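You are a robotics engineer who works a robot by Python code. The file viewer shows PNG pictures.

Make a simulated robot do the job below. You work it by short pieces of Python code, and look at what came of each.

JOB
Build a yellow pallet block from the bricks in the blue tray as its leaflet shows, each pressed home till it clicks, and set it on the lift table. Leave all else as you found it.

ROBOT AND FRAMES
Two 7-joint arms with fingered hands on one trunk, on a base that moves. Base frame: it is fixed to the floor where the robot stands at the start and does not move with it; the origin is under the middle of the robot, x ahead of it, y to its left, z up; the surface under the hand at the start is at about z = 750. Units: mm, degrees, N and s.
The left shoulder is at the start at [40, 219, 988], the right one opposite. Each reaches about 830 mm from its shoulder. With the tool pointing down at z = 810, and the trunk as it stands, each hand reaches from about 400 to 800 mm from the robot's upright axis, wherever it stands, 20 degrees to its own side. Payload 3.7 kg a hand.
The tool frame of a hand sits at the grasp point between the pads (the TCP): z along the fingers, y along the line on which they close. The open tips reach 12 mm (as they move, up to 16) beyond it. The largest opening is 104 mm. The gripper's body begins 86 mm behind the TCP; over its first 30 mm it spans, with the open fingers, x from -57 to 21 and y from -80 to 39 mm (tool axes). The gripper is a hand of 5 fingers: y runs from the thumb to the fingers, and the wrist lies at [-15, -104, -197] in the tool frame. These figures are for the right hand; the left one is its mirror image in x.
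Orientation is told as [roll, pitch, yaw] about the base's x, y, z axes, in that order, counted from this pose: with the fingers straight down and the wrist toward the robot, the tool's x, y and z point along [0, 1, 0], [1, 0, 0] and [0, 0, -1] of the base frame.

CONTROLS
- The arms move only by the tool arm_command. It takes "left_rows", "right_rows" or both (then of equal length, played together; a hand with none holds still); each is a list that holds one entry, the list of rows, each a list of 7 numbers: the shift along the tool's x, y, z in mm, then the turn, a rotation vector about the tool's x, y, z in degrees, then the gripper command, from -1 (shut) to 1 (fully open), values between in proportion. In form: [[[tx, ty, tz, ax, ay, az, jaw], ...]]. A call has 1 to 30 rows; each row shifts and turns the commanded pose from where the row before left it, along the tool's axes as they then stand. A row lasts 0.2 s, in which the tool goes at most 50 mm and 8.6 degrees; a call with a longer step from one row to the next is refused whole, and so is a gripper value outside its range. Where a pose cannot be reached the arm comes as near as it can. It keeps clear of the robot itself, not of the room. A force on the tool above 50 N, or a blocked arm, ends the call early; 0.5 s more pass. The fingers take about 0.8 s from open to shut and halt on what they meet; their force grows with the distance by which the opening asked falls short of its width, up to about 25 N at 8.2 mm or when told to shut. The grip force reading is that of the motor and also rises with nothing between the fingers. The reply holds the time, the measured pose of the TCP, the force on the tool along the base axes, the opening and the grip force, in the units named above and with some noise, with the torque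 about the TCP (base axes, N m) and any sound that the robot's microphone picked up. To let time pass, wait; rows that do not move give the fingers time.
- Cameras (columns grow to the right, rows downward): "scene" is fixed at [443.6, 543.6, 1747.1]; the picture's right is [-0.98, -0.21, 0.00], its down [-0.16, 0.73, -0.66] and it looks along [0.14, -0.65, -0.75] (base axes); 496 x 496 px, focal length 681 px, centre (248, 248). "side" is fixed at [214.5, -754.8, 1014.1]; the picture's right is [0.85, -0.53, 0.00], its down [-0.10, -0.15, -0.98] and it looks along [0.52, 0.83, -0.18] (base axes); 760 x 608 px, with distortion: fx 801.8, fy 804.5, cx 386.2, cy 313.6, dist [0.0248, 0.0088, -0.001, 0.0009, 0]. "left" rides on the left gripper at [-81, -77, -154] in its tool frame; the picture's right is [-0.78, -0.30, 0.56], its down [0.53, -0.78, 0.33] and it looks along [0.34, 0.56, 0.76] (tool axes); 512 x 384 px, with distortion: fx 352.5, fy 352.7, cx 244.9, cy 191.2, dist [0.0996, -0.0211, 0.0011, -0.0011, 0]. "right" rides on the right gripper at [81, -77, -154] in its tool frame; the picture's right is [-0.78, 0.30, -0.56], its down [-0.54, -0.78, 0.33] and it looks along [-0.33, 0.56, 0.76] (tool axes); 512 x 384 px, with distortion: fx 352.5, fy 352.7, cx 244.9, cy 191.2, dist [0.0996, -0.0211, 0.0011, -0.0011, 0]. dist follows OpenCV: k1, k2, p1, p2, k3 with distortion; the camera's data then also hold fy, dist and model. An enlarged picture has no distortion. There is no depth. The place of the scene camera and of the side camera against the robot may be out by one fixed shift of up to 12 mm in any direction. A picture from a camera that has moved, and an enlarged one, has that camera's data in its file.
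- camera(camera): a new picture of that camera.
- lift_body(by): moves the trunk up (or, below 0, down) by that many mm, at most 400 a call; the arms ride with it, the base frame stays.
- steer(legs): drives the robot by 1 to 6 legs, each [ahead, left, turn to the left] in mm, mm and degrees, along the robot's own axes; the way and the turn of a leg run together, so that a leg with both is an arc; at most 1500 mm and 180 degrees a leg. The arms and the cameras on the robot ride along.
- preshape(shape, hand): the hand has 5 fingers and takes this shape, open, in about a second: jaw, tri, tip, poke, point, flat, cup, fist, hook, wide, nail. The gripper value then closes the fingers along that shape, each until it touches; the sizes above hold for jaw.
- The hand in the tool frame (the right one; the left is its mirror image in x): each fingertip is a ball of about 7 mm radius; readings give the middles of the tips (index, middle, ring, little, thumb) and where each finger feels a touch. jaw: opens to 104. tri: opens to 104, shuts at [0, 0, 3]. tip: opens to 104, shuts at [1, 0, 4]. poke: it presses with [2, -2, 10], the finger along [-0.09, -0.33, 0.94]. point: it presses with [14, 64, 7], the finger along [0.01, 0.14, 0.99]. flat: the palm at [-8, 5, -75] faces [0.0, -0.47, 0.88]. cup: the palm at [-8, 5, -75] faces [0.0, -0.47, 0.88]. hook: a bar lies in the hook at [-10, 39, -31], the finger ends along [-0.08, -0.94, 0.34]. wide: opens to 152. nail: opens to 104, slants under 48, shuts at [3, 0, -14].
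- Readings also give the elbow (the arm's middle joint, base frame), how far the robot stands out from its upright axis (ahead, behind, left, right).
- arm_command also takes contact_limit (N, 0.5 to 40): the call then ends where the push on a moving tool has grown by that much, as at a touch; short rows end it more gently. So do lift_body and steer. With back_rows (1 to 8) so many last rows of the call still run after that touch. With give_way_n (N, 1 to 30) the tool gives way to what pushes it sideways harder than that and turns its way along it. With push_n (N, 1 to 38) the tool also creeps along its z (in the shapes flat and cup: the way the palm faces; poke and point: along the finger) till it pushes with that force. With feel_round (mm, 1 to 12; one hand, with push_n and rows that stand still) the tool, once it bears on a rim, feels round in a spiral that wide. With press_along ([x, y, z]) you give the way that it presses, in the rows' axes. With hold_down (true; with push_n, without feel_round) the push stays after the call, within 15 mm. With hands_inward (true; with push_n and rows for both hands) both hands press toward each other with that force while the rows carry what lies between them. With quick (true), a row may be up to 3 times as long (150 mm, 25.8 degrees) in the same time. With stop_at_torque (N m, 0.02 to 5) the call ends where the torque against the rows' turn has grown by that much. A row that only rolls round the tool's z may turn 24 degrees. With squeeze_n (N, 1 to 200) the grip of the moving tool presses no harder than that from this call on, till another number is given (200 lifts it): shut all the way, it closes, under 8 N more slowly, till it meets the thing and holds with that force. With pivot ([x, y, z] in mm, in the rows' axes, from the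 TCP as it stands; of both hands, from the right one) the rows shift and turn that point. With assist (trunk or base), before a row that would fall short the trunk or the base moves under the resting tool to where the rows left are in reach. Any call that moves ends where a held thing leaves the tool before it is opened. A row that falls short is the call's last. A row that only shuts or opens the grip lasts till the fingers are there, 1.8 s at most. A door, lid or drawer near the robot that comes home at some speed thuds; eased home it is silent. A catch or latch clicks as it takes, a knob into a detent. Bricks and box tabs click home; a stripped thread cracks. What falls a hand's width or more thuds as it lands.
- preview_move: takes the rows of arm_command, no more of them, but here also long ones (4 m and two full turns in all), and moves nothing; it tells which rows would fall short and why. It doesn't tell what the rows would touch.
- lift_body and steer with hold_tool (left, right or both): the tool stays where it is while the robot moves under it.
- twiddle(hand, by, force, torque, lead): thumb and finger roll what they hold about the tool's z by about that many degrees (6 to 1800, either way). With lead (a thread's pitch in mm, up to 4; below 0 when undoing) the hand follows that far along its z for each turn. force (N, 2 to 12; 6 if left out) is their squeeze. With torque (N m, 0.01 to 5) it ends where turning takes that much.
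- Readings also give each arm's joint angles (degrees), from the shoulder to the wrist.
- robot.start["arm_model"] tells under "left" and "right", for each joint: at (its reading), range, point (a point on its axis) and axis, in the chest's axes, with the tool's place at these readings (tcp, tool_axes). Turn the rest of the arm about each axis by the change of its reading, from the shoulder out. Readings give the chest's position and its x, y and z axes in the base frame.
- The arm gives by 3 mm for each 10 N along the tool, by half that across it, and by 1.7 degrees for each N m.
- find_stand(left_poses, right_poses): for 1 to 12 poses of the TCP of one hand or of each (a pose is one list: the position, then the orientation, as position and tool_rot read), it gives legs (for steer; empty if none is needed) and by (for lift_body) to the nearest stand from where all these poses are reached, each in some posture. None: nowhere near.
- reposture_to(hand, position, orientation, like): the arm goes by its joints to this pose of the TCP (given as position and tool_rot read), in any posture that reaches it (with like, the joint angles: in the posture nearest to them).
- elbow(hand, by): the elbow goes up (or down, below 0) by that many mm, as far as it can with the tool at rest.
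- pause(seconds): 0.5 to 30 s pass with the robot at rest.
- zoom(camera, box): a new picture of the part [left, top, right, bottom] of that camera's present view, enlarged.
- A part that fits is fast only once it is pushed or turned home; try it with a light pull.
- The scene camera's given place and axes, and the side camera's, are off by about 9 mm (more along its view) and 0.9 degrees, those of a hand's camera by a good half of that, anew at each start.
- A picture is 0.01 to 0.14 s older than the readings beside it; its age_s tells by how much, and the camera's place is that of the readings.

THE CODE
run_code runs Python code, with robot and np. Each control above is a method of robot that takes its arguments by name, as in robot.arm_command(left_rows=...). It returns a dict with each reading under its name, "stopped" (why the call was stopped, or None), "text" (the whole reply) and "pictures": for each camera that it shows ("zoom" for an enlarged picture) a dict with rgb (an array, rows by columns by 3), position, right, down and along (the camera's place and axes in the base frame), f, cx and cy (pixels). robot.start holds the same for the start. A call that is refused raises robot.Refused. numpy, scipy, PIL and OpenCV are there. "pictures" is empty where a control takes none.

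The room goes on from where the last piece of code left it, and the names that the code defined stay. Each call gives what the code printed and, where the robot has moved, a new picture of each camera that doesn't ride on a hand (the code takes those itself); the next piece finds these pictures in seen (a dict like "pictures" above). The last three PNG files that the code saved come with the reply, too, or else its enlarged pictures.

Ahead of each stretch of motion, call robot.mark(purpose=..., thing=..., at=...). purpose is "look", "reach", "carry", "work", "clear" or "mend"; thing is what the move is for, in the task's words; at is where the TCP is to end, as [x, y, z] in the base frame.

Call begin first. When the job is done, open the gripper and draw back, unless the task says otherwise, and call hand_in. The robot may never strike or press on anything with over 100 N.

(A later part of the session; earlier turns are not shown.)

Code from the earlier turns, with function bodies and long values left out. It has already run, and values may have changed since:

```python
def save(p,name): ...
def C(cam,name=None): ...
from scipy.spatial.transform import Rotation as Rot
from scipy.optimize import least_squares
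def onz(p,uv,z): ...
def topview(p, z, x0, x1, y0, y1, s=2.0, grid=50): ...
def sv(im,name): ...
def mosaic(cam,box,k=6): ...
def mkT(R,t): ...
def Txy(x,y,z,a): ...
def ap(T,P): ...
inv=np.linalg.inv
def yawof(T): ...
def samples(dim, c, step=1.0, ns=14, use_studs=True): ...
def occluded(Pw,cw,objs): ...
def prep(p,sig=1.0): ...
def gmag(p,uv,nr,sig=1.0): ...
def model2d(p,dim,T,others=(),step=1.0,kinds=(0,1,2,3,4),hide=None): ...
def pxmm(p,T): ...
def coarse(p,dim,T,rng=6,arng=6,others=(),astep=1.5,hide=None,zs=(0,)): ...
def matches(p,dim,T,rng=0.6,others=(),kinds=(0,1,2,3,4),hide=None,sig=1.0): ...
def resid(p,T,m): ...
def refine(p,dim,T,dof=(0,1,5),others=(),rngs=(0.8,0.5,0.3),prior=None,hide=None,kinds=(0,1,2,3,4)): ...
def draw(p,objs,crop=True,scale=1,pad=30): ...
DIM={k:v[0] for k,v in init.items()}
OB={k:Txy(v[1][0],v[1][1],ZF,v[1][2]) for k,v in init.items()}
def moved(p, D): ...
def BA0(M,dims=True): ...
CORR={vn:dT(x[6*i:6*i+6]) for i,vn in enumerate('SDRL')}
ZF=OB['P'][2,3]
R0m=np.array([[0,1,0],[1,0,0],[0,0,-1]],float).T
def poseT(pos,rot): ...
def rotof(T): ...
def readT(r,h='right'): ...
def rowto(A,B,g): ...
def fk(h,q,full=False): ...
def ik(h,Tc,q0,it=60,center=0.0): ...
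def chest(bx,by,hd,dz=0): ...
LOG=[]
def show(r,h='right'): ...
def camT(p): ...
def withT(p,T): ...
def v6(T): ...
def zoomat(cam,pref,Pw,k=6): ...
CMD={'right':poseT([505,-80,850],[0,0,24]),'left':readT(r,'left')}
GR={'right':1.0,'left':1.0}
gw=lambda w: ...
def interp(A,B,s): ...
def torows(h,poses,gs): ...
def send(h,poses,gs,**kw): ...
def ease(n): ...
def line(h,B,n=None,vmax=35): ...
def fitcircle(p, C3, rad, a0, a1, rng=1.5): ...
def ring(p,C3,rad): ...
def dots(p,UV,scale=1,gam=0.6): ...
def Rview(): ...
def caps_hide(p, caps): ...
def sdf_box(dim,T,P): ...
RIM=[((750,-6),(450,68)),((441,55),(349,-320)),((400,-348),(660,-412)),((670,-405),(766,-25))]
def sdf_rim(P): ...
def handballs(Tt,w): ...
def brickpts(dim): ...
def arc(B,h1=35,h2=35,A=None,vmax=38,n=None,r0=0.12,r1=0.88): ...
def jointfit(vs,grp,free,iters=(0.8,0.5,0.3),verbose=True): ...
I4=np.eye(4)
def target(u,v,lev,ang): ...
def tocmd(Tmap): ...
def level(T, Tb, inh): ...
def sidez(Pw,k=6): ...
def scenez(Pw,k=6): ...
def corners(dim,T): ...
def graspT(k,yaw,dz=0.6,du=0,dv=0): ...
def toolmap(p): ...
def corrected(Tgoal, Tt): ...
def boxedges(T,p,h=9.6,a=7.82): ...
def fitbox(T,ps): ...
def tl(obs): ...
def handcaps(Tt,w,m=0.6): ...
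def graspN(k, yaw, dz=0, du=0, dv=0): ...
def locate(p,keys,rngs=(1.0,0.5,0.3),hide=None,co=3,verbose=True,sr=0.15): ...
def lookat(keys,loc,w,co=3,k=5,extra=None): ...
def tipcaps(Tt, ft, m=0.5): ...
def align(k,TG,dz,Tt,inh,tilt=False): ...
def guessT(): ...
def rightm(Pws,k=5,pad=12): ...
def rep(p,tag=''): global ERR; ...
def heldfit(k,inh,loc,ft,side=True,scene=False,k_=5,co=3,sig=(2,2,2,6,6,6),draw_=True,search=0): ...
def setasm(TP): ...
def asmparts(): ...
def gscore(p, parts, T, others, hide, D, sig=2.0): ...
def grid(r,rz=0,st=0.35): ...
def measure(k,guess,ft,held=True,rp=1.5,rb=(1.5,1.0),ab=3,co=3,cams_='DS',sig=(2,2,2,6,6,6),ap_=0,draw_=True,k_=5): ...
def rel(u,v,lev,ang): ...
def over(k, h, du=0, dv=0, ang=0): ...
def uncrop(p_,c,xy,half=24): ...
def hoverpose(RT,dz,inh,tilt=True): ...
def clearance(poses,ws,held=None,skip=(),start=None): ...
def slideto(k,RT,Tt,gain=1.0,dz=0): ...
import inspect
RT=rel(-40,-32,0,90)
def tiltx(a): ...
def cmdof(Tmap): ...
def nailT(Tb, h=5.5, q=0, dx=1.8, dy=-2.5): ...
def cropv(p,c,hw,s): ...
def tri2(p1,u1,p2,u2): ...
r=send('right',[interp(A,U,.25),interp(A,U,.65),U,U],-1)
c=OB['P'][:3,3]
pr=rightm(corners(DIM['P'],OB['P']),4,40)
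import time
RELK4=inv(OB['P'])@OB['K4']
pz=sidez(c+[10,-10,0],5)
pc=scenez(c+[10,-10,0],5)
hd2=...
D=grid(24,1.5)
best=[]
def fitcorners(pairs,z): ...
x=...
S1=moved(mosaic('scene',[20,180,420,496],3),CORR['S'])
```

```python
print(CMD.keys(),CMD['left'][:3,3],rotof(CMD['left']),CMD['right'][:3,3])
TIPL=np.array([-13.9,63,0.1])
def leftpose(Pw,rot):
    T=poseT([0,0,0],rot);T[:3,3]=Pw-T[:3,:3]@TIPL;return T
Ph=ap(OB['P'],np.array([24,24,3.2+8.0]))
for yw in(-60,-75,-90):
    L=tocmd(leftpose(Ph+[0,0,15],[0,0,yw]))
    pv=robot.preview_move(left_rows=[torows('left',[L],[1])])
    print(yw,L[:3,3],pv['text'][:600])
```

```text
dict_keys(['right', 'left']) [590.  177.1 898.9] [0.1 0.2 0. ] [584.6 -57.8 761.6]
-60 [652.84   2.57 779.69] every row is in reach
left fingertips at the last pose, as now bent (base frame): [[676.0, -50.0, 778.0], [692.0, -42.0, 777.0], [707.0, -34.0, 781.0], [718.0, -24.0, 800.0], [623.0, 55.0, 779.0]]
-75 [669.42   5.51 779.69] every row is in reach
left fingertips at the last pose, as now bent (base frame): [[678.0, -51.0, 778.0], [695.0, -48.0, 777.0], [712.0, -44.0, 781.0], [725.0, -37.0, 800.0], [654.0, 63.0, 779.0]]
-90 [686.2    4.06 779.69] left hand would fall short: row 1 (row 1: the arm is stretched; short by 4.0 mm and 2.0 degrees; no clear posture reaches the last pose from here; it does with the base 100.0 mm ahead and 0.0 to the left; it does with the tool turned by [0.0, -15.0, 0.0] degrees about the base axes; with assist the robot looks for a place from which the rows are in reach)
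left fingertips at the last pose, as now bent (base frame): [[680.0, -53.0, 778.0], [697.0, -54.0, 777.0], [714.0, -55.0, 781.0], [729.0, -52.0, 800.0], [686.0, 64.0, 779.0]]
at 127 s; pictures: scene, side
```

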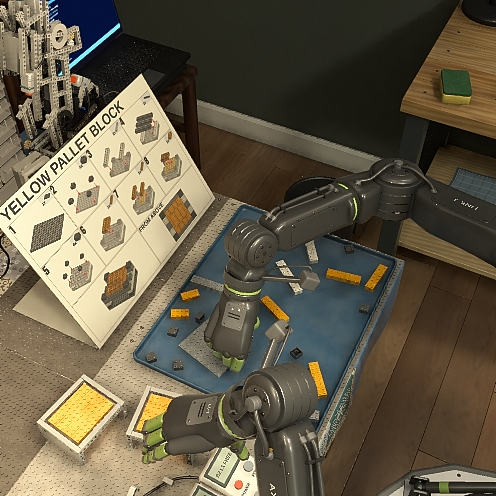

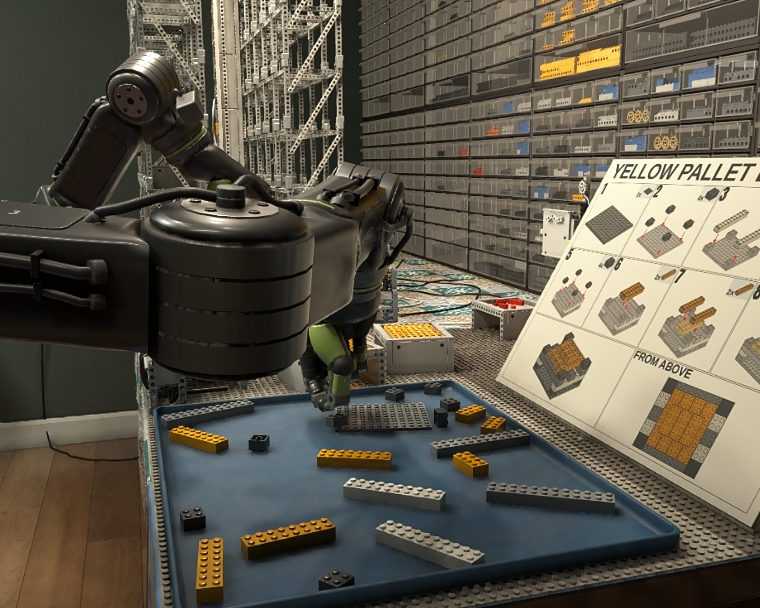

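```python
def send2(pl,gl,pr_,gr,**kw):
    n=max(len(pl),len(pr_));pl=pl+[pl[-1]]*(n-len(pl));pr_=pr_+[pr_[-1]]*(n-len(pr_))
    f=lambda g:[g]*n if np.isscalar(g) else list(g)+[g[-1]]*(n-len(g));gl=f(gl);gr=f(gr)
    r=robot.arm_command(left_rows=[torows('left',pl,gl)],right_rows=[torows('right',pr_,gr)],**kw)
    CMD['left']=pl[-1].copy();CMD['right']=pr_[-1].copy();GR['left']=gl[-1];GR['right']=gr[-1];show(r,'left');show(r,'right');LOG.pop();return r
THU=np.array([0,-23,3.2])
def thumbpose(Pw,yaw=40,tl=-10):
    T=poseT([0,0,0],[0,0,yaw])@tiltx(tl);T[:3,3]=Pw-T[:3,:3]@THU;return T
def swingpt(ang,d):
    # thumb centre, d off K4's face, when K4 stands at yaw ang in the corner's frame
    return ap(OB['P']@RT@Txy(4,4,0,ang),np.array([-4-4.5,4+7.9+d,8.5]))
G0=thumbpose(swingpt(28.4,12));print(G0[:3,3],rotof(G0))
L=tocmd(leftpose(Ph+[0,0,14],[0,0,-75]))
robot.mark(purpose='mend',thing='grey plate',at=L[:3,3].tolist())
r=robot.preshape(shape='point',hand='left');print(r['left_fingertips'])
AL=CMD['left'];n=13
pl=[]
for s in ease(n):
    T=interp(AL,L,s);T[2,3]=AL[2,3]+(L[2,3]-AL[2,3])*s**2.5;pl.append(T)
A=CMD['right'];H=tocmd(Txy(0,0,26,0)@G0)
prr_=[]
for s in ease(10):
    T=interp(A,H,s**1.3);T[2,3]=A[2,3]+(H[2,3]-A[2,3])*min(1,s*2.5)**0.8;prr_.append(T)
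r=send2(pl,1,prr_,[gw(0),gw(0),gw(10),gw(30),gw(60),gw(80),1],squeeze_n=200)
r=robot.preshape(shape='tip',hand='right');SHAPE='tip';GR['right']=1;show(r)
print(r['left_fingertips'],r['left_joint angles'])
save(C('left'),'l.png');save(C('right'),'r.png')
```

```text
[580.91 -66.3  769.63] [  0. -10.  40.]
[[-13.4, 63.1, 1.2], [9.8, -6.8, -55.0], [25.6, -9.6, -57.4], [37.5, -10.9, -60.1], [-19.0, 33.7, -28.3]]
t 132.1 pos [667.5, 8.3, 778.4] rot [-0.1, 0.1, -75.0] F [0.7, 0.4, 0.0] Tq [-0.03, -0.01, -0.01] w 0.1 gf 0.1 stopped: None
    {"left joints allow a turn about the tool's z of": [20.0, -130.0], "right joints allow a turn about the tool's z of": [150.0, -180.0]}
t 132.1 pos [580.2, -64.0, 800.2] rot [-0.1, -10.1, 40.4] F [0.2, 0.0, -0.2] Tq [0.0, -0.01, 0.02] w 93.3 gf 0.0 stopped: None
    {"left joints allow a turn about the tool's z of": [20.0, -130.0], "right joints allow a turn about the tool's z of": [150.0, -180.0]}
t 133.1 pos [580.1, -64.1, 800.2] rot [-0.1, -10.1, 40.4] F [0.9, -0.1, 0.4] Tq [-0.02, 0.01, -0.01] w 93.3 gf 0.0 stopped: None
[[-13.5, 59.4, 2.1], [10.6, -7.4, -57.9], [24.9, -8.6, -63.1], [37.1, -10.5, -66.1], [-17.3, 31.3, -26.8]] [72.8, 1.8, -49.1, 48.7, 72.8, -77.0, -39.9]
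at 134 s; pictures: scene, side, l.png, r.png
```

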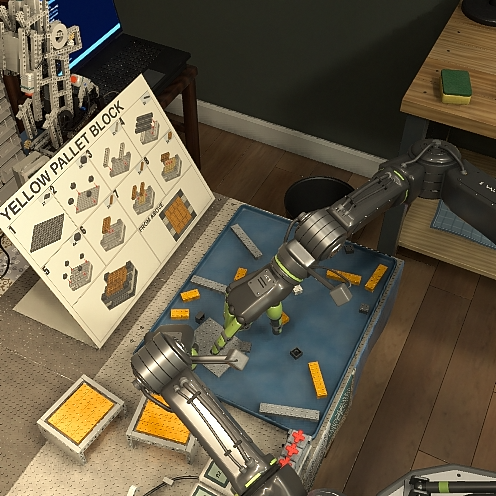

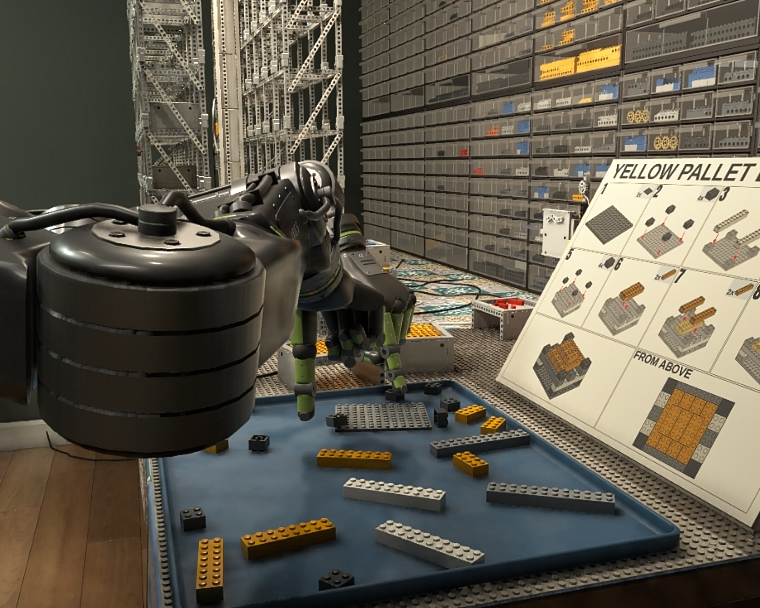

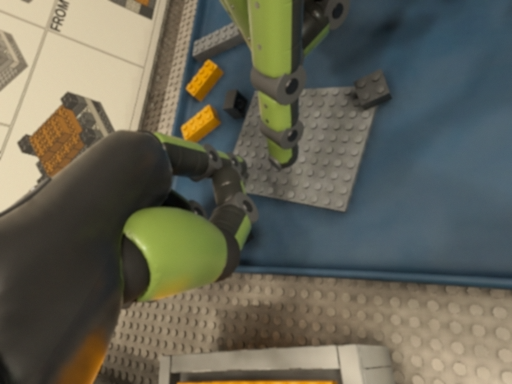

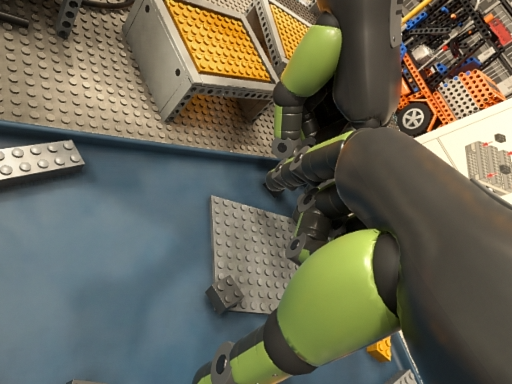

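```python
AL=CMD['left'];L2=Txy(2.5,-6,-12,0)@AL
A=CMD['right'];ERR=np.array([0,1.0,1.0]);B=cmdof(Txy(0,0,2,0)@G0)
robot.mark(purpose='mend',thing='grey plate',at=L2[:3,3].tolist())
pl=[interp(AL,L2,s) for s in ease(7)];prr_=[interp(A,B,s) for s in(0,0.03,0.12,0.3,0.55,0.8,0.95,1)]
r=send2(pl,1,prr_,gw(30))
r=robot.arm_command(left_rows=[[[0,0,0,0,0,0,1]]*6],push_n=8,hold_down=True);show(r,'left');print(r['left_fingertips'],r['right_fingertips'])
Tt,inh=measure('K4',inv(OB['P'])@OB['K4'],r['right_fingertips'],held=False,rp=2,ap_=0.7,rb=(1,1.0),ab=3,sig=(2,2,1,3,3,6),co=4)
print(v6(OB['P']),v6(inv(OB['P']@RT)@OB['K4']))
```

```text
t 135.8 pos [671.4, 2.1, 769.3] rot [-0.1, 0.1, -75.1] F [-0.6, -0.6, 0.0] Tq [-0.01, -0.01, -0.01] w 0.1 gf 0.0 stopped: None
    {"left joints allow a turn about the tool's z of": [10.0, -130.0], "right joints allow a turn about the tool's z of": [150.0, -180.0]}
t 135.8 pos [580.5, -67.6, 774.2] rot [-0.1, -10.0, 40.4] F [-0.7, -0.1, 0.1] Tq [0.0, 0.0, 0.0] w 26.0 gf 0.0 stopped: None
    {"left joints allow a turn about the tool's z of": [10.0, -130.0], "right joints allow a turn about the tool's z of": [150.0, -180.0]}
t 137.1 pos [670.9, 0.8, 764.9] rot [-0.2, -0.9, -75.0] F [-0.6, 2.1, 5.4] Tq [-0.24, -0.04, 0.01] w 0.1 gf 0.0 stopped: None
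    {'left_mean force': [-0.6, 1.97, 5.09], 'left_still pressing with': 8, 'right_mean force': [0.07, 0.15, -0.01], "left joints allow a turn about the tool's z of": [10.0, -130.0]}
[[-13.3, 59.4, 3.4], [10.6, -7.4, -57.9], [24.9, -8.6, -63.1], [37.3, -11.1, -67.6], [-17.3, 31.3, -26.8]] [[-0.8, 22.4, 4.0], [-8.2, -3.8, -48.6], [-24.8, -7.1, -55.7], [-37.1, -8.0, -61.7], [0.2, -22.9, 4.0]]
plate moved [ 1.57  1.6  -0.74]
 tool [580.45 -67.07 774.24] [ -0.07 -10.07  40.25]  minus cmd [-0.2  -0.09  1.  ] [-0.07 -0.07  0.25]
[('R', 'K4', 133, 136, 0.31), ('D', 'K4', 100, 120, 0.26), ('S', 'K4', 137, 151, 0.29)]
in hand [ -9.15  -3.55  15.82  18.97  -1.29 -49.33]  tips in brick [[18.4, -12.6, 19.7], [-8.3, 21.9, 7.3]]
[642.12 -68.11 750.78   0.     0.   -29.48] [-1.46  5.47  1.46 -3.81 10.2  28.62]
at 137 s; pictures: scene, side, a.png
```

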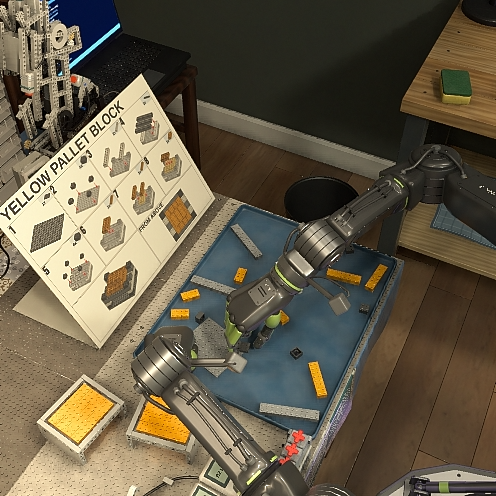

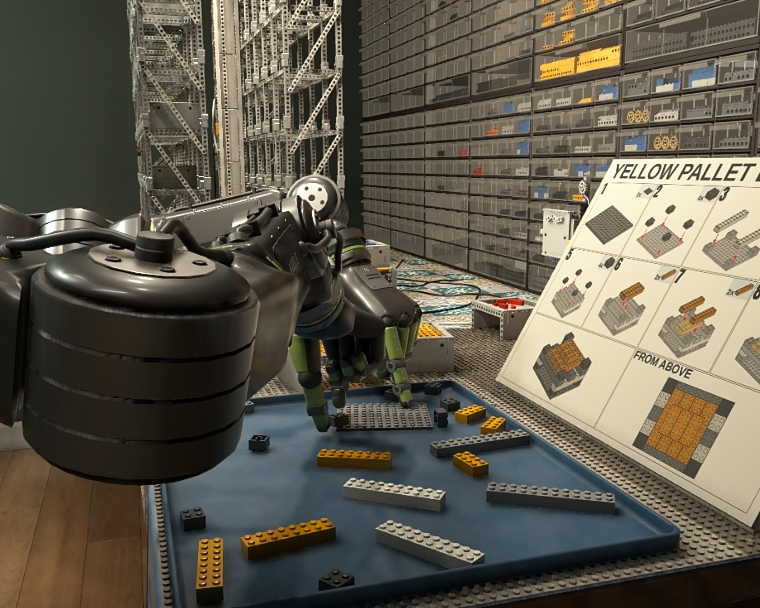

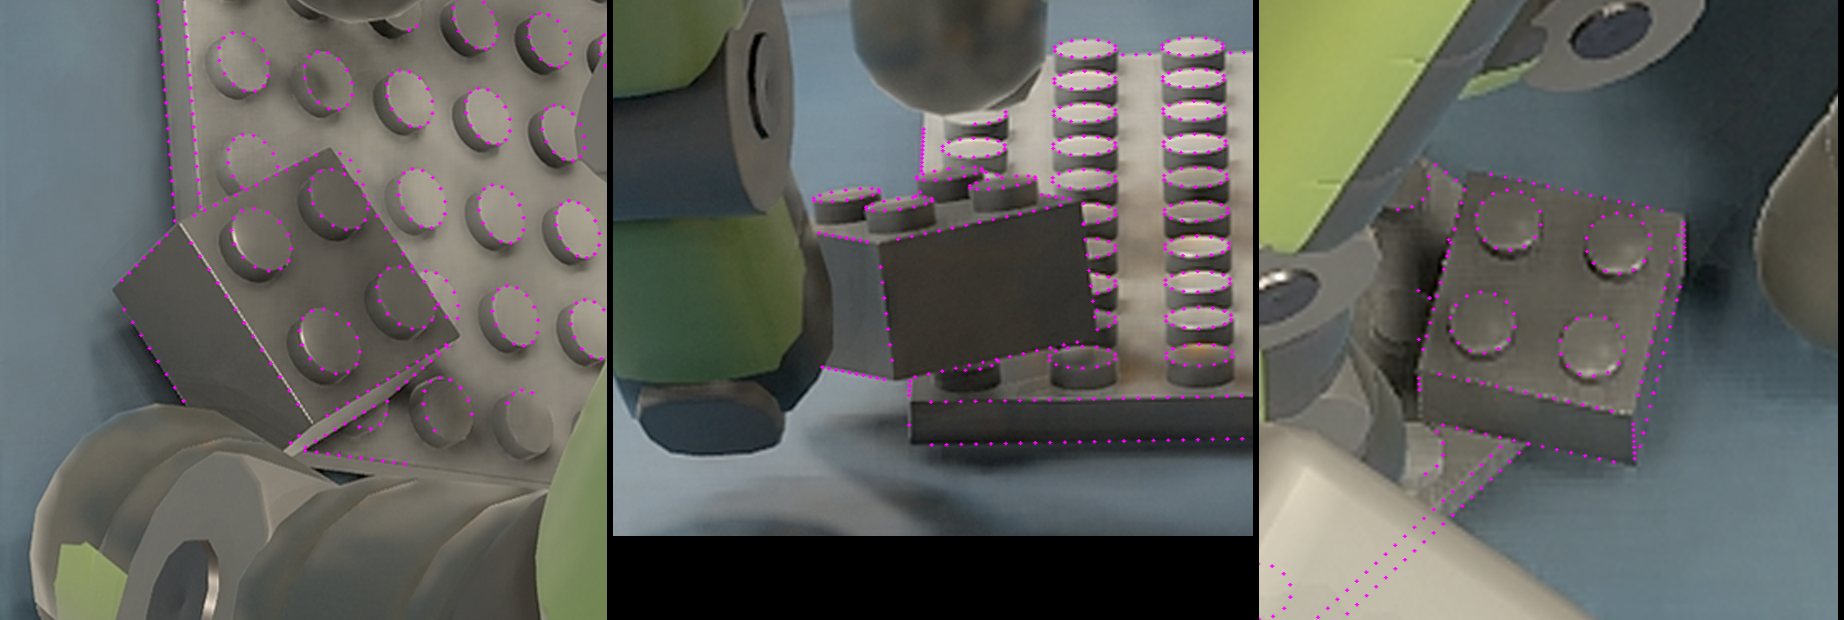

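```python
ps=[corrected(thumbpose(swingpt(a,d)),Tt) for a,d in[(28.6,10.5),(28.6,8),(32,7.5),(38,7.5),(45,7.5),(52,7.5),(57,7.5),(59,7.5),(59,7.5),(59,7.5)]]
robot.mark(purpose='mend',thing='black 2x2 brick',at=ps[-1][:3,3].tolist())
r=send('right',ps,gw(30));print(r['right_fingertips'],r['left_contact_force'])
g=RT@Txy(4,4,0,55)@Txy(-4,4,1.6,0)@mkT(Rot.from_euler('y',8,degrees=True).as_matrix(),[0,0,0])
Tt,inh=measure('K4',g,r['right_fingertips'],held=False,rp=1.5,rb=(3,1.0),ab=12,sig=(3,3,1,8,8,8))
print(v6(OB['P']),v6(inv(OB['P']@RT)@OB['K4']))
```

```text
t 139.2 pos [593.5, -72.1, 773.7] rot [-0.1, -10.0, 39.8] F [-0.3, -0.7, 1.6] Tq [-0.05, 0.0, 0.02] w 30.2 gf 0.1 stopped: None
    {'left_mean force': [-0.48, 2.67, 7.62], 'left_still pressing with': 8, 'right_mean force': [-0.93, -0.49, 1.18], "right joints allow a turn about the tool's z of": [150.0, -170.0]}
[[-0.8, 22.4, 4.0], [-8.2, -3.8, -48.6], [-24.8, -7.1, -55.7], [-37.1, -8.0, -61.7], [-0.2, -24.2, 2.6]] [-0.4, 2.3, 5.1]
plate moved [ 0.08 -0.07 -0.05]
 tool [594.21 -72.38 773.55] [ -0.01 -10.05  39.72]  minus cmd [-0.    0.8   2.31] [-0.09 -0.12 -0.03]
[('R', 'K4', 113, 117, 0.29), ('D', 'K4', 31, 35, 0.25), ('S', 'K4', 128, 145, 0.25)]
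in hand [  2.71 -10.19  13.86  16.05   5.43 -59.09]  tips in brick [[10.9, -26.9, 18.2], [-11.3, 12.5, 6.8]]
[642.15 -68.21 750.78   0.     0.   -29.53] [-1.57  4.51  1.54  1.42  6.6  38.43]
at 139 s; pictures: scene, side, a.png
```

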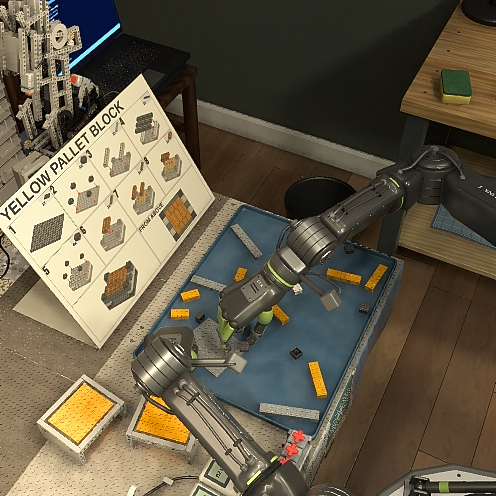

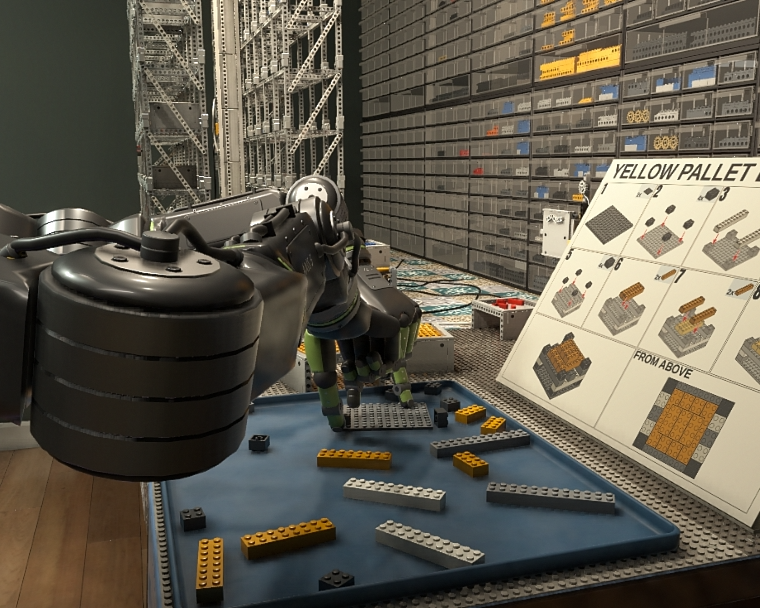

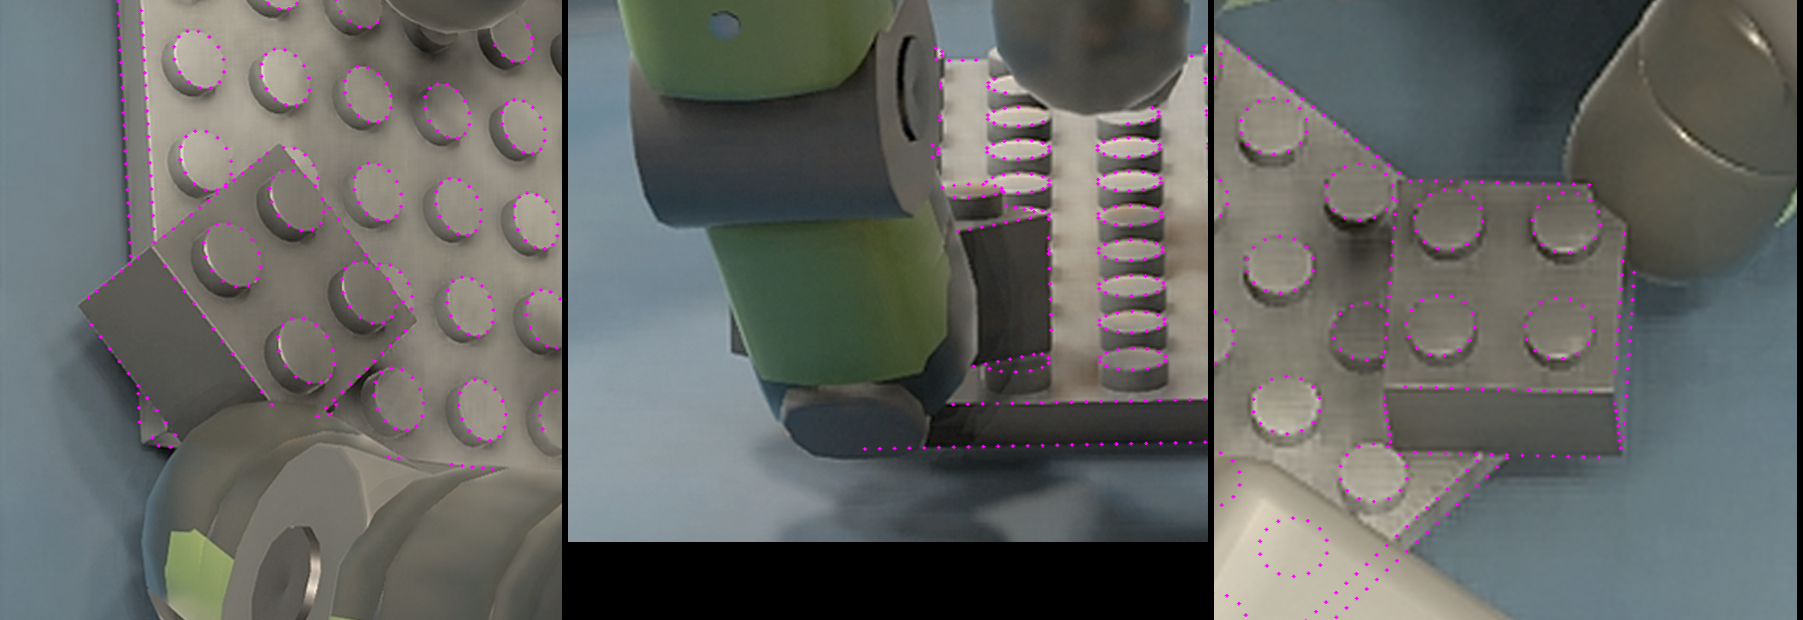

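```python
for i in range(4):
    r=robot.pause(seconds=0.5);print(r['time_s'],r['left_position'],r['left_contact_force'],r['left_mean force'],r['left_fingertips'][0],r.get('left_touch'),'|',r['right_position'],r['right_contact_force'],r['right_mean force'],r['right_fingertips'][4],r.get('right_touch'))
print(r['text'])
Pl=ap(OB['P'],np.array([24,24,8.]))
ims=[sidez(Pl) for i in range(3)]
sv(np.hstack([cropv(p,Pl,100,3) for p in ims]),'d.png')
ims2=[sidez(OB['K4'][:3,3]) for i in range(3)]
sv(np.hstack([cropv(p,OB['K4'][:3,3]+[-5,0,3],100,3) for p in ims2]),'d2.png')
```

```text
139.7 [670.9, 1.0, 764.8] [0.3, 5.2, 8.3] [-0.58, 3.05, 7.67] [-13.3, 59.4, 3.4] None | [593.4, -72.0, 773.6] [-1.2, 0.0, 2.0] [-0.61, -1.03, 1.32] [-0.2, -24.2, 2.6] None
140.3 [670.9, 1.0, 764.8] [-0.3, 1.2, 5.2] [-0.85, 2.94, 7.76] [-13.3, 59.4, 3.4] None | [593.4, -72.0, 773.4] [-0.8, -0.7, 0.3] [-0.87, -0.63, 0.84] [-0.2, -24.2, 2.6] None
140.9 [671.0, 1.1, 764.8] [-1.6, 4.8, 9.9] [-0.35, 2.68, 7.84] [-13.3, 59.4, 3.4] None | [593.6, -71.7, 773.2] [1.0, 0.0, 0.1] [-0.05, -0.1, -0.3] [-0.4, -23.1, 3.0] None
141.4 [671.0, 1.0, 764.8] [0.2, 0.8, 4.6] [-0.83, 3.08, 7.56] [-13.3, 59.4, 3.4] None | [593.6, -71.7, 773.2] [0.1, 0.0, 0.7] [-0.08, 0.08, 0.13] [-0.4, -23.1, 3.0] None
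time_s: 141.4
left_position: [671.0, 1.0, 764.8]
left_tool_rot: [-0.3, -0.9, -75.0]
left_contact_force: [0.2, 0.8, 4.6]
left_mean force: [-0.83, 3.08, 7.56]
left_still pressing with: 8
left_ft_torque: [-0.18, -0.01, -0.06]
left_gripper_width: 0.1
left_gripper_force: 0.1
left_shape: point
left_fingertips: [[-13.3, 59.4, 3.4], [10.6, -7.4, -57.9], [24.9, -8.6, -63.1], [37.3, -11.1, -67.6], [-17.3, 31.3, -26.8]]
left_joint angles: [71.9, 0.2, -48.8, 45.3, 72.7, -74.6, -42.4]
left_elbow: [411.0, 256.1, 908.3]
right_position: [593.6, -71.7, 773.2]
right_tool_rot: [0.0, -10.0, 39.8]
right_contact_force: [0.1, 0.0, 0.7]
right_mean force: [-0.08, 0.08, 0.13]
right_ft_torque: [-0.04, 0.03, -0.01]
right_gripper_width: 30.0
right_gripper_force: 0.0
right_shape: tip
right_fingertips: [[-0.8, 22.4, 4.0], [-8.2, -3.8, -48.6], [-24.8, -7.1, -55.7], [-37.1, -8.0, -61.7], [-0.4, -23.1, 3.0]]
right_joint angles: [71.8, 49.8, -74.6, 107.1, 64.3, -49.6, 20.4]
right_elbow: [315.5, -396.8, 929.1]
trunk travel left (down, up): [-231.0, 241.0]
robot x, y, heading: [64.0, 52.0, 0.0]
stands out: [675.0, 426.0, 284.0, 521.0]
chest position: [64.8, 49.8, 992.7]
chest axes: [[1.0, 0.0, -0.0012], [0.0, 1.0, 0.0006], [0.0012, -0.0006, 1.0]]
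origin [280 203] scale 3 centre [300.01 301.7 ]
origin [280 203] scale 3 centre [300.01 301.7 ]
origin [280 203] scale 3 centre [300.01 301.7 ]
origin [252 191] scale 3 centre [302.1  300.84]
origin [252 191] scale 3 centre [302.1  300.84]
origin [252 191] scale 3 centre [302.1  300.84]
at 141 s; pictures: scene, side, d.png, d2.png
```

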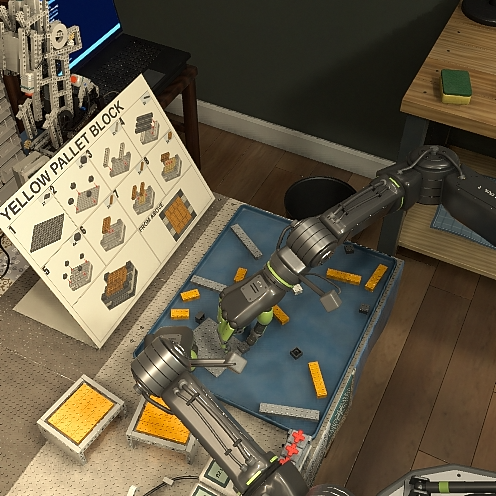

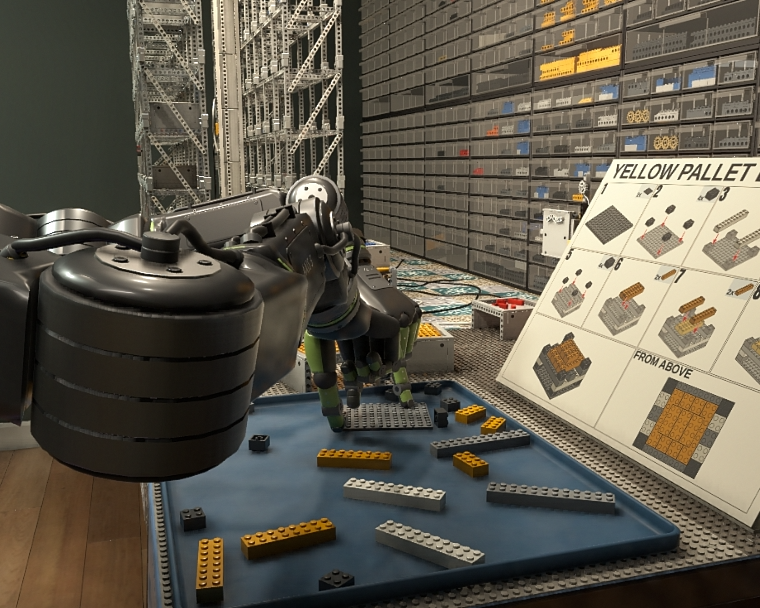

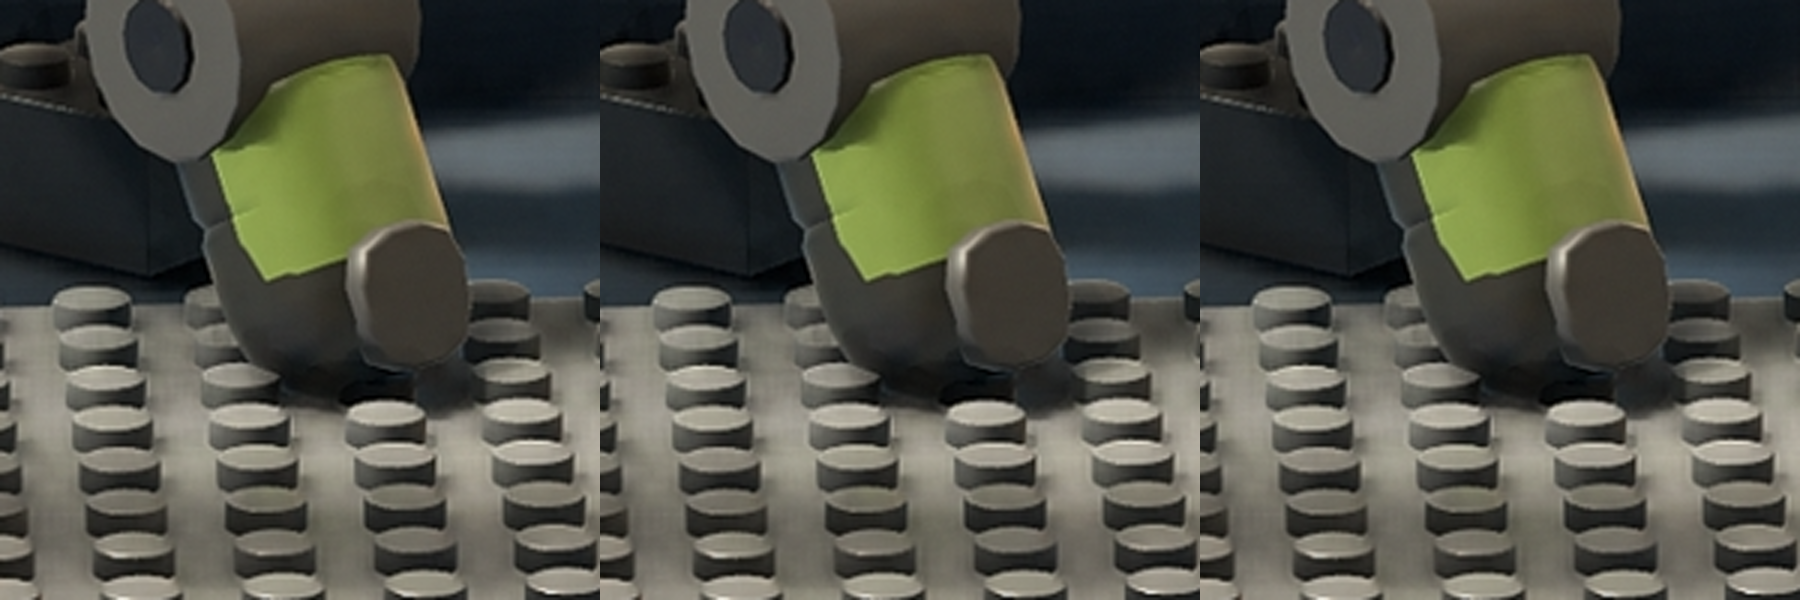

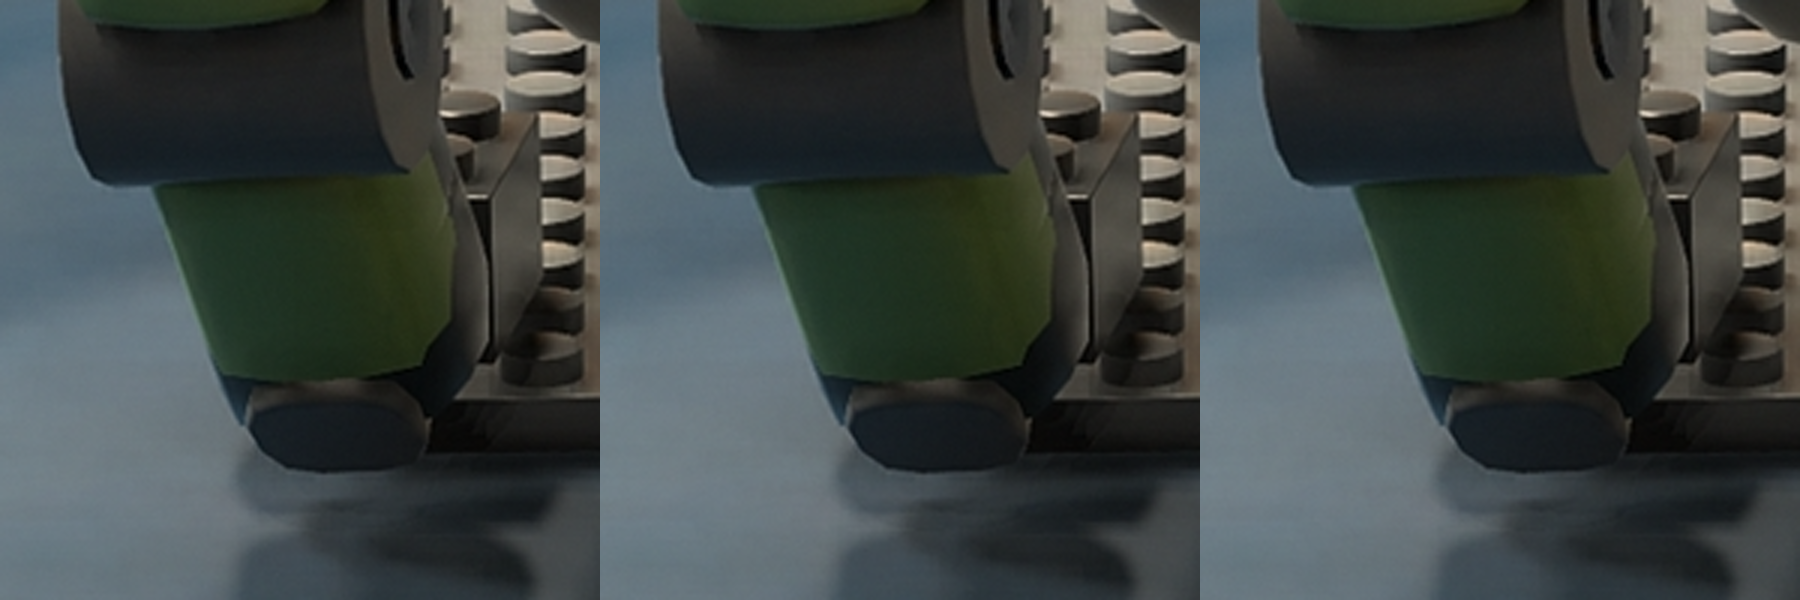

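```python
g=RT@Txy(4,4,0,65)@Txy(-4,4,1.6,0)
Tt,inh=measure('K4',g,r['right_fingertips'],held=False,rp=1.5,rb=(3,1.0),ab=12,sig=(3,3,1,8,8,8))
print(v6(OB['P']),v6(inv(OB['P']@RT)@OB['K4']))
```

```text
plate moved [ 0.12  0.07 -0.1 ]
 tool [594.24 -71.98 773.  ] [ -0.02 -10.07  39.75]  minus cmd [0.04 1.19 1.76] [-0.1  -0.14 -0.  ]
[('R', 'K4', 142, 145, 0.23), ('D', 'K4', 47, 50, 0.4), ('S', 'K4', 143, 155, 0.27)]
in hand [   3.83   -7.58   13.63    8.34    8.38 -100.68]  tips in brick [[-10.0, -26.3, 14.8], [-1.0, 17.7, 7.6]]
[642.29 -68.22 750.78   0.     0.   -29.63] [ 1.41  4.89  1.66 -0.29  1.06 80.28]
at 141 s; pictures: a.png
```

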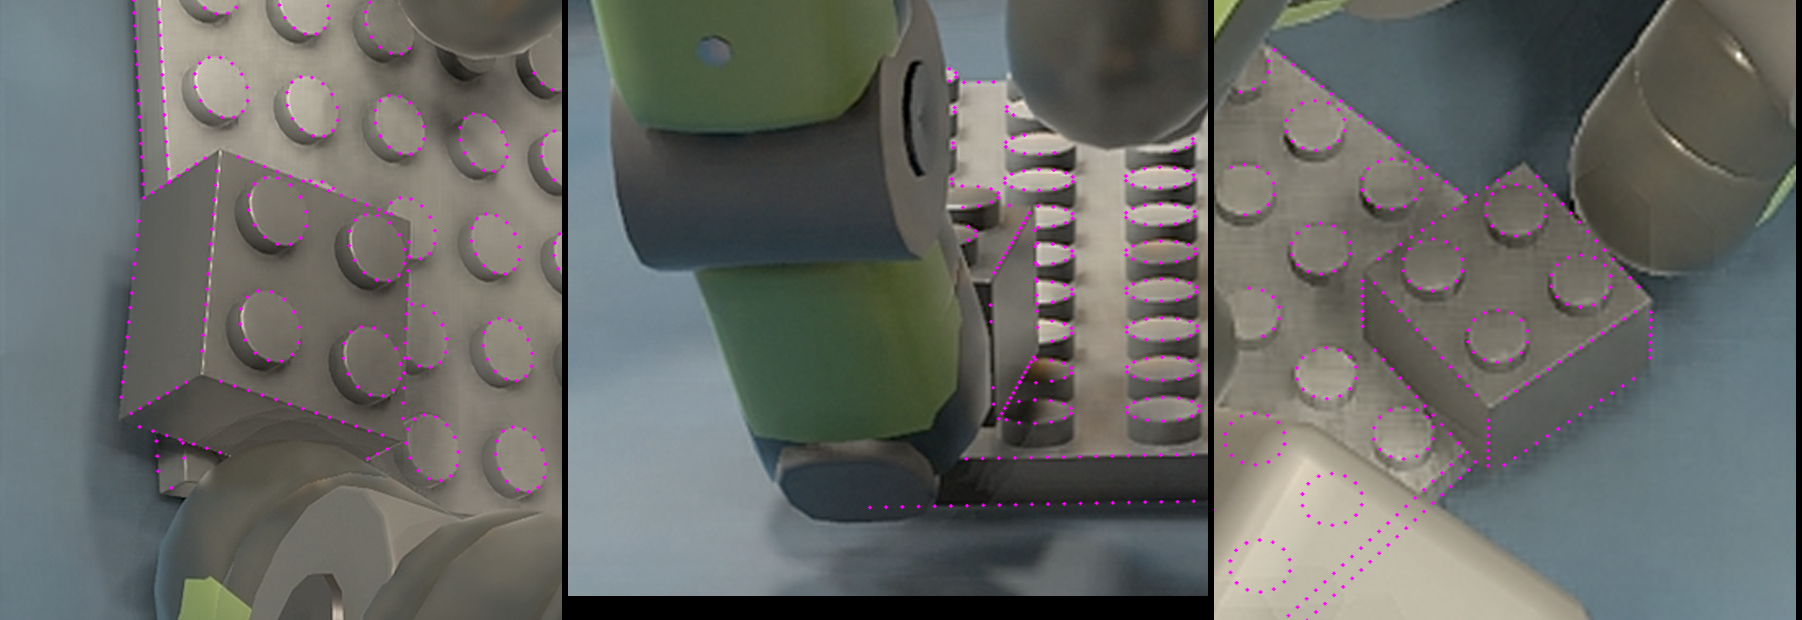

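```python
def pinchT(Tb,q,hi,tl=-6,dx=0.4,dy=-0.3):
    # tip pinch along the brick's axis q; hi = height of the index centre over the brick's bottom when shut on it
    T=Tb@Txy(0,0,0,q)@mkT(R0m,[0,0,0])@tiltx(tl)
    ci=np.array([dx,11.2+dy,4.2]);cm=np.array([dx,dy,3.7])
    n=Tb[:3,2];p=Tb[:3,3]-T[:3,:3]@cm
    p=p+n*(hi-n@(p+T[:3,:3]@ci-Tb[:3,3]));T[:3,3]=p;return T
Tb=Txy(*OB['K4'][:3,3],yawof(OB['K4']))
G=pinchT(Tb,-90,8.3);print(G[:3,3],rotof(G),ap(inv(Tb)@G,np.array([[0.4,11,4.2],[0,-11.4,3.2]])))
A=CMD['right'];B=corrected(G,Tt)
robot.mark(purpose='mend',thing='black 2x2 brick',at=G[:3,3].tolist())
CMD['left']=readT(r,'left');AL=CMD['left']
pl=[Txy(0,0,z,0)@AL for z in(1,2.5,4.5,7,10,12)]
r=send2(pl,1,[A,A]+[interp(A,B,s) for s in(0.15,0.45,0.8,1,1)],[gw(30)]*4+[gw(25)])
Tt,inh=measure('K4',inv(OB['P'])@OB['K4'],r['right_fingertips'],held=False,rp=2,rb=(2,1.0),ab=6,sig=(3,3,1,4,4,8))
print(v6(OB['P']),v6(inv(OB['P']@RT)@OB['K4']))
```

```text
[588.4  -72.93 766.98] [ 0.   -6.   50.65] [[  0.   -11.29   8.31]
 [ -0.4   11.09   6.96]]
t 143.3 pos [671.1, 1.1, 773.1] rot [-0.3, 0.1, -74.9] F [-0.3, 0.0, -0.2] Tq [-0.01, 0.0, -0.01] w 0.1 gf 0.0 stopped: None
    {"left joints allow a turn about the tool's z of": [10.0, -130.0], "right joints allow a turn about the tool's z of": [170.0, -160.0]}
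t 143.3 pos [587.3, -73.0, 770.1] rot [0.0, -6.2, 51.0] F [0.7, -0.2, -1.1] Tq [-0.01, -0.04, 0.01] w 22.3 gf 0.1 stopped: None
    {"left joints allow a turn about the tool's z of": [10.0, -130.0], "right joints allow a turn about the tool's z of": [170.0, -160.0]}
plate moved [-0.   -0.03 -0.01]
 tool [587.88 -73.79 769.32] [ 0.1  -6.1  50.79]  minus cmd [-0.23  0.01  1.49] [ 0.   -0.24  0.13]
[('R', 'K4', 152, 155, 0.3), ('D', 'K4', 43, 50, 0.46), ('S', 'K4', 105, 140, 0.33)]
in hand [  1.22   0.47  11.23   5.8    4.68 -94.24]  tips in brick [[-2.5, -17.5, 8.9], [0.6, 21.1, 6.0]]
[642.27 -68.24 750.78   0.     0.   -29.64] [ 1.97  5.1   1.62 -0.18  1.06 84.74]
at 143 s; pictures: scene, side, a.png
```

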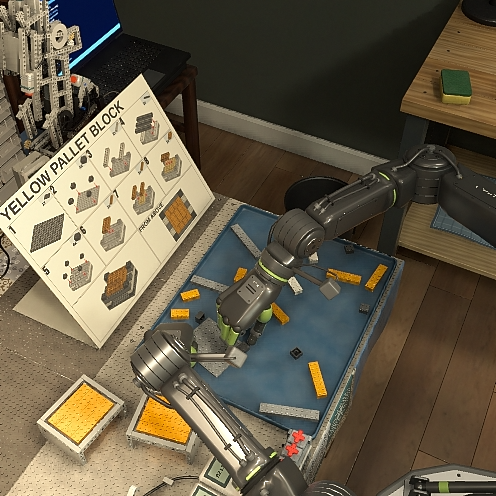

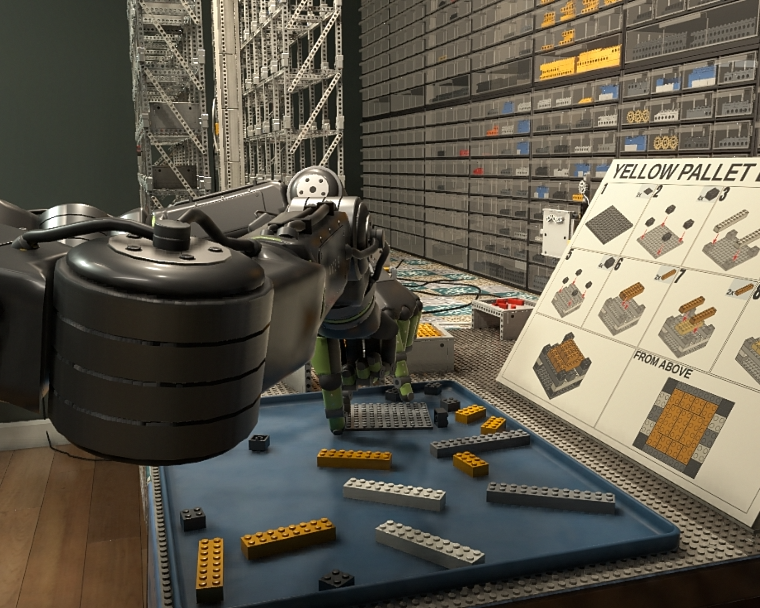

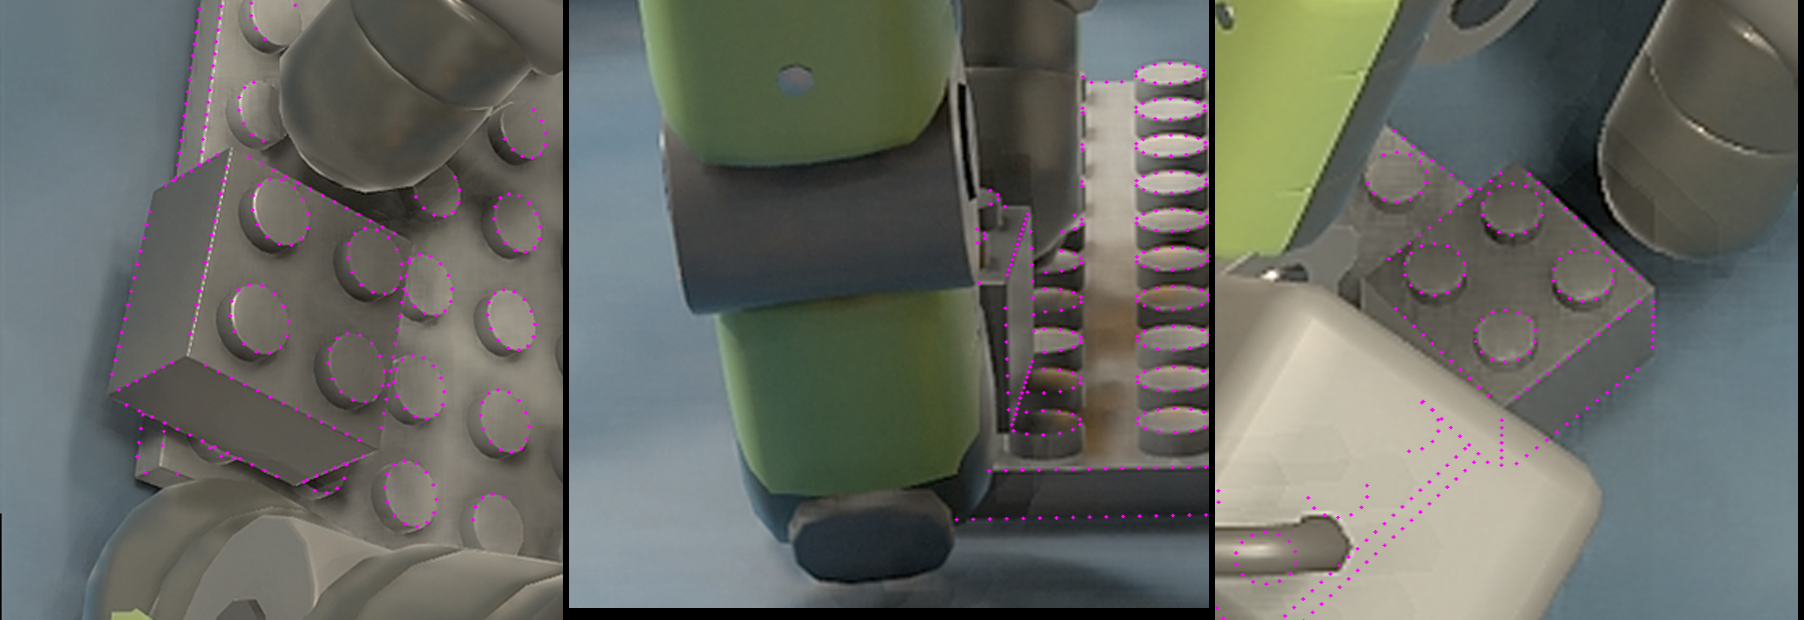

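```python
Tb=Txy(*OB['K4'][:2,3],ZF+4.85,yawof(OB['K4']))
G=pinchT(Tb,-90,8.3);A=CMD['right'];B=corrected(G,Tt)
robot.mark(purpose='mend',thing='black 2x2 brick',at=G[:3,3].tolist())
r=send('right',[interp(A,B,.6),B,B,B,Txy(0,0,1,0)@B,Txy(0,0,2,0)@B,Txy(0,0,2,0)@B],[gw(24),gw(22),gw(15),gw(8),gw(8),gw(8),gw(8)])
print(r['right_fingertips'])
Tt,inh=measure('K4',inv(G)@Tb,r['right_fingertips'],held=True,rp=1.5,rb=(2,1.0),ab=6)
print(v6(OB['P']),v6(inv(OB['P']@RT)@OB['K4']))
```

```text
t 145.7 pos [587.3, -69.6, 770.5] rot [-0.1, -6.0, 54.9] F [0.0, -0.1, -0.4] Tq [-0.01, 0.02, 0.02] w 16.4 gf 25.4 stopped: None
    {'right_touch': [[1.3, 9.2, 1.4], None, None, None, [-0.2, -6.7, 1.8]], "right joints allow a turn about the tool's z of": [170.0, -160.0]}
[[1.2, 12.0, 2.3], [-9.1, -2.9, -58.0], [-24.9, -5.8, -65.7], [-35.8, -6.3, -69.3], [0.0, -10.8, 1.6]]
plate moved [ 0.03 -0.02  0.01]
 tool [588.47 -70.39 770.84] [ 0.05 -5.87 54.86]  minus cmd [-0.    1.64  0.75] [ 0.05 -0.11 -0.11]
[('R', 'K4', 68, 69, 0.27), ('D', 'K4', 46, 53, 0.39), ('S', 'K4', 46, 67, 0.58)]
in hand [ -0.99   0.98  10.83   2.56   1.91 -91.6 ]  tips in brick [[1.8, -10.6, 9.1], [1.3, 12.2, 8.6]]
[642.29 -68.28 750.78   0.     0.   -29.63] [ 5.38  4.18  3.58 -2.81 -1.89 86.07]
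at 146 s; pictures: scene, side, a.png
```

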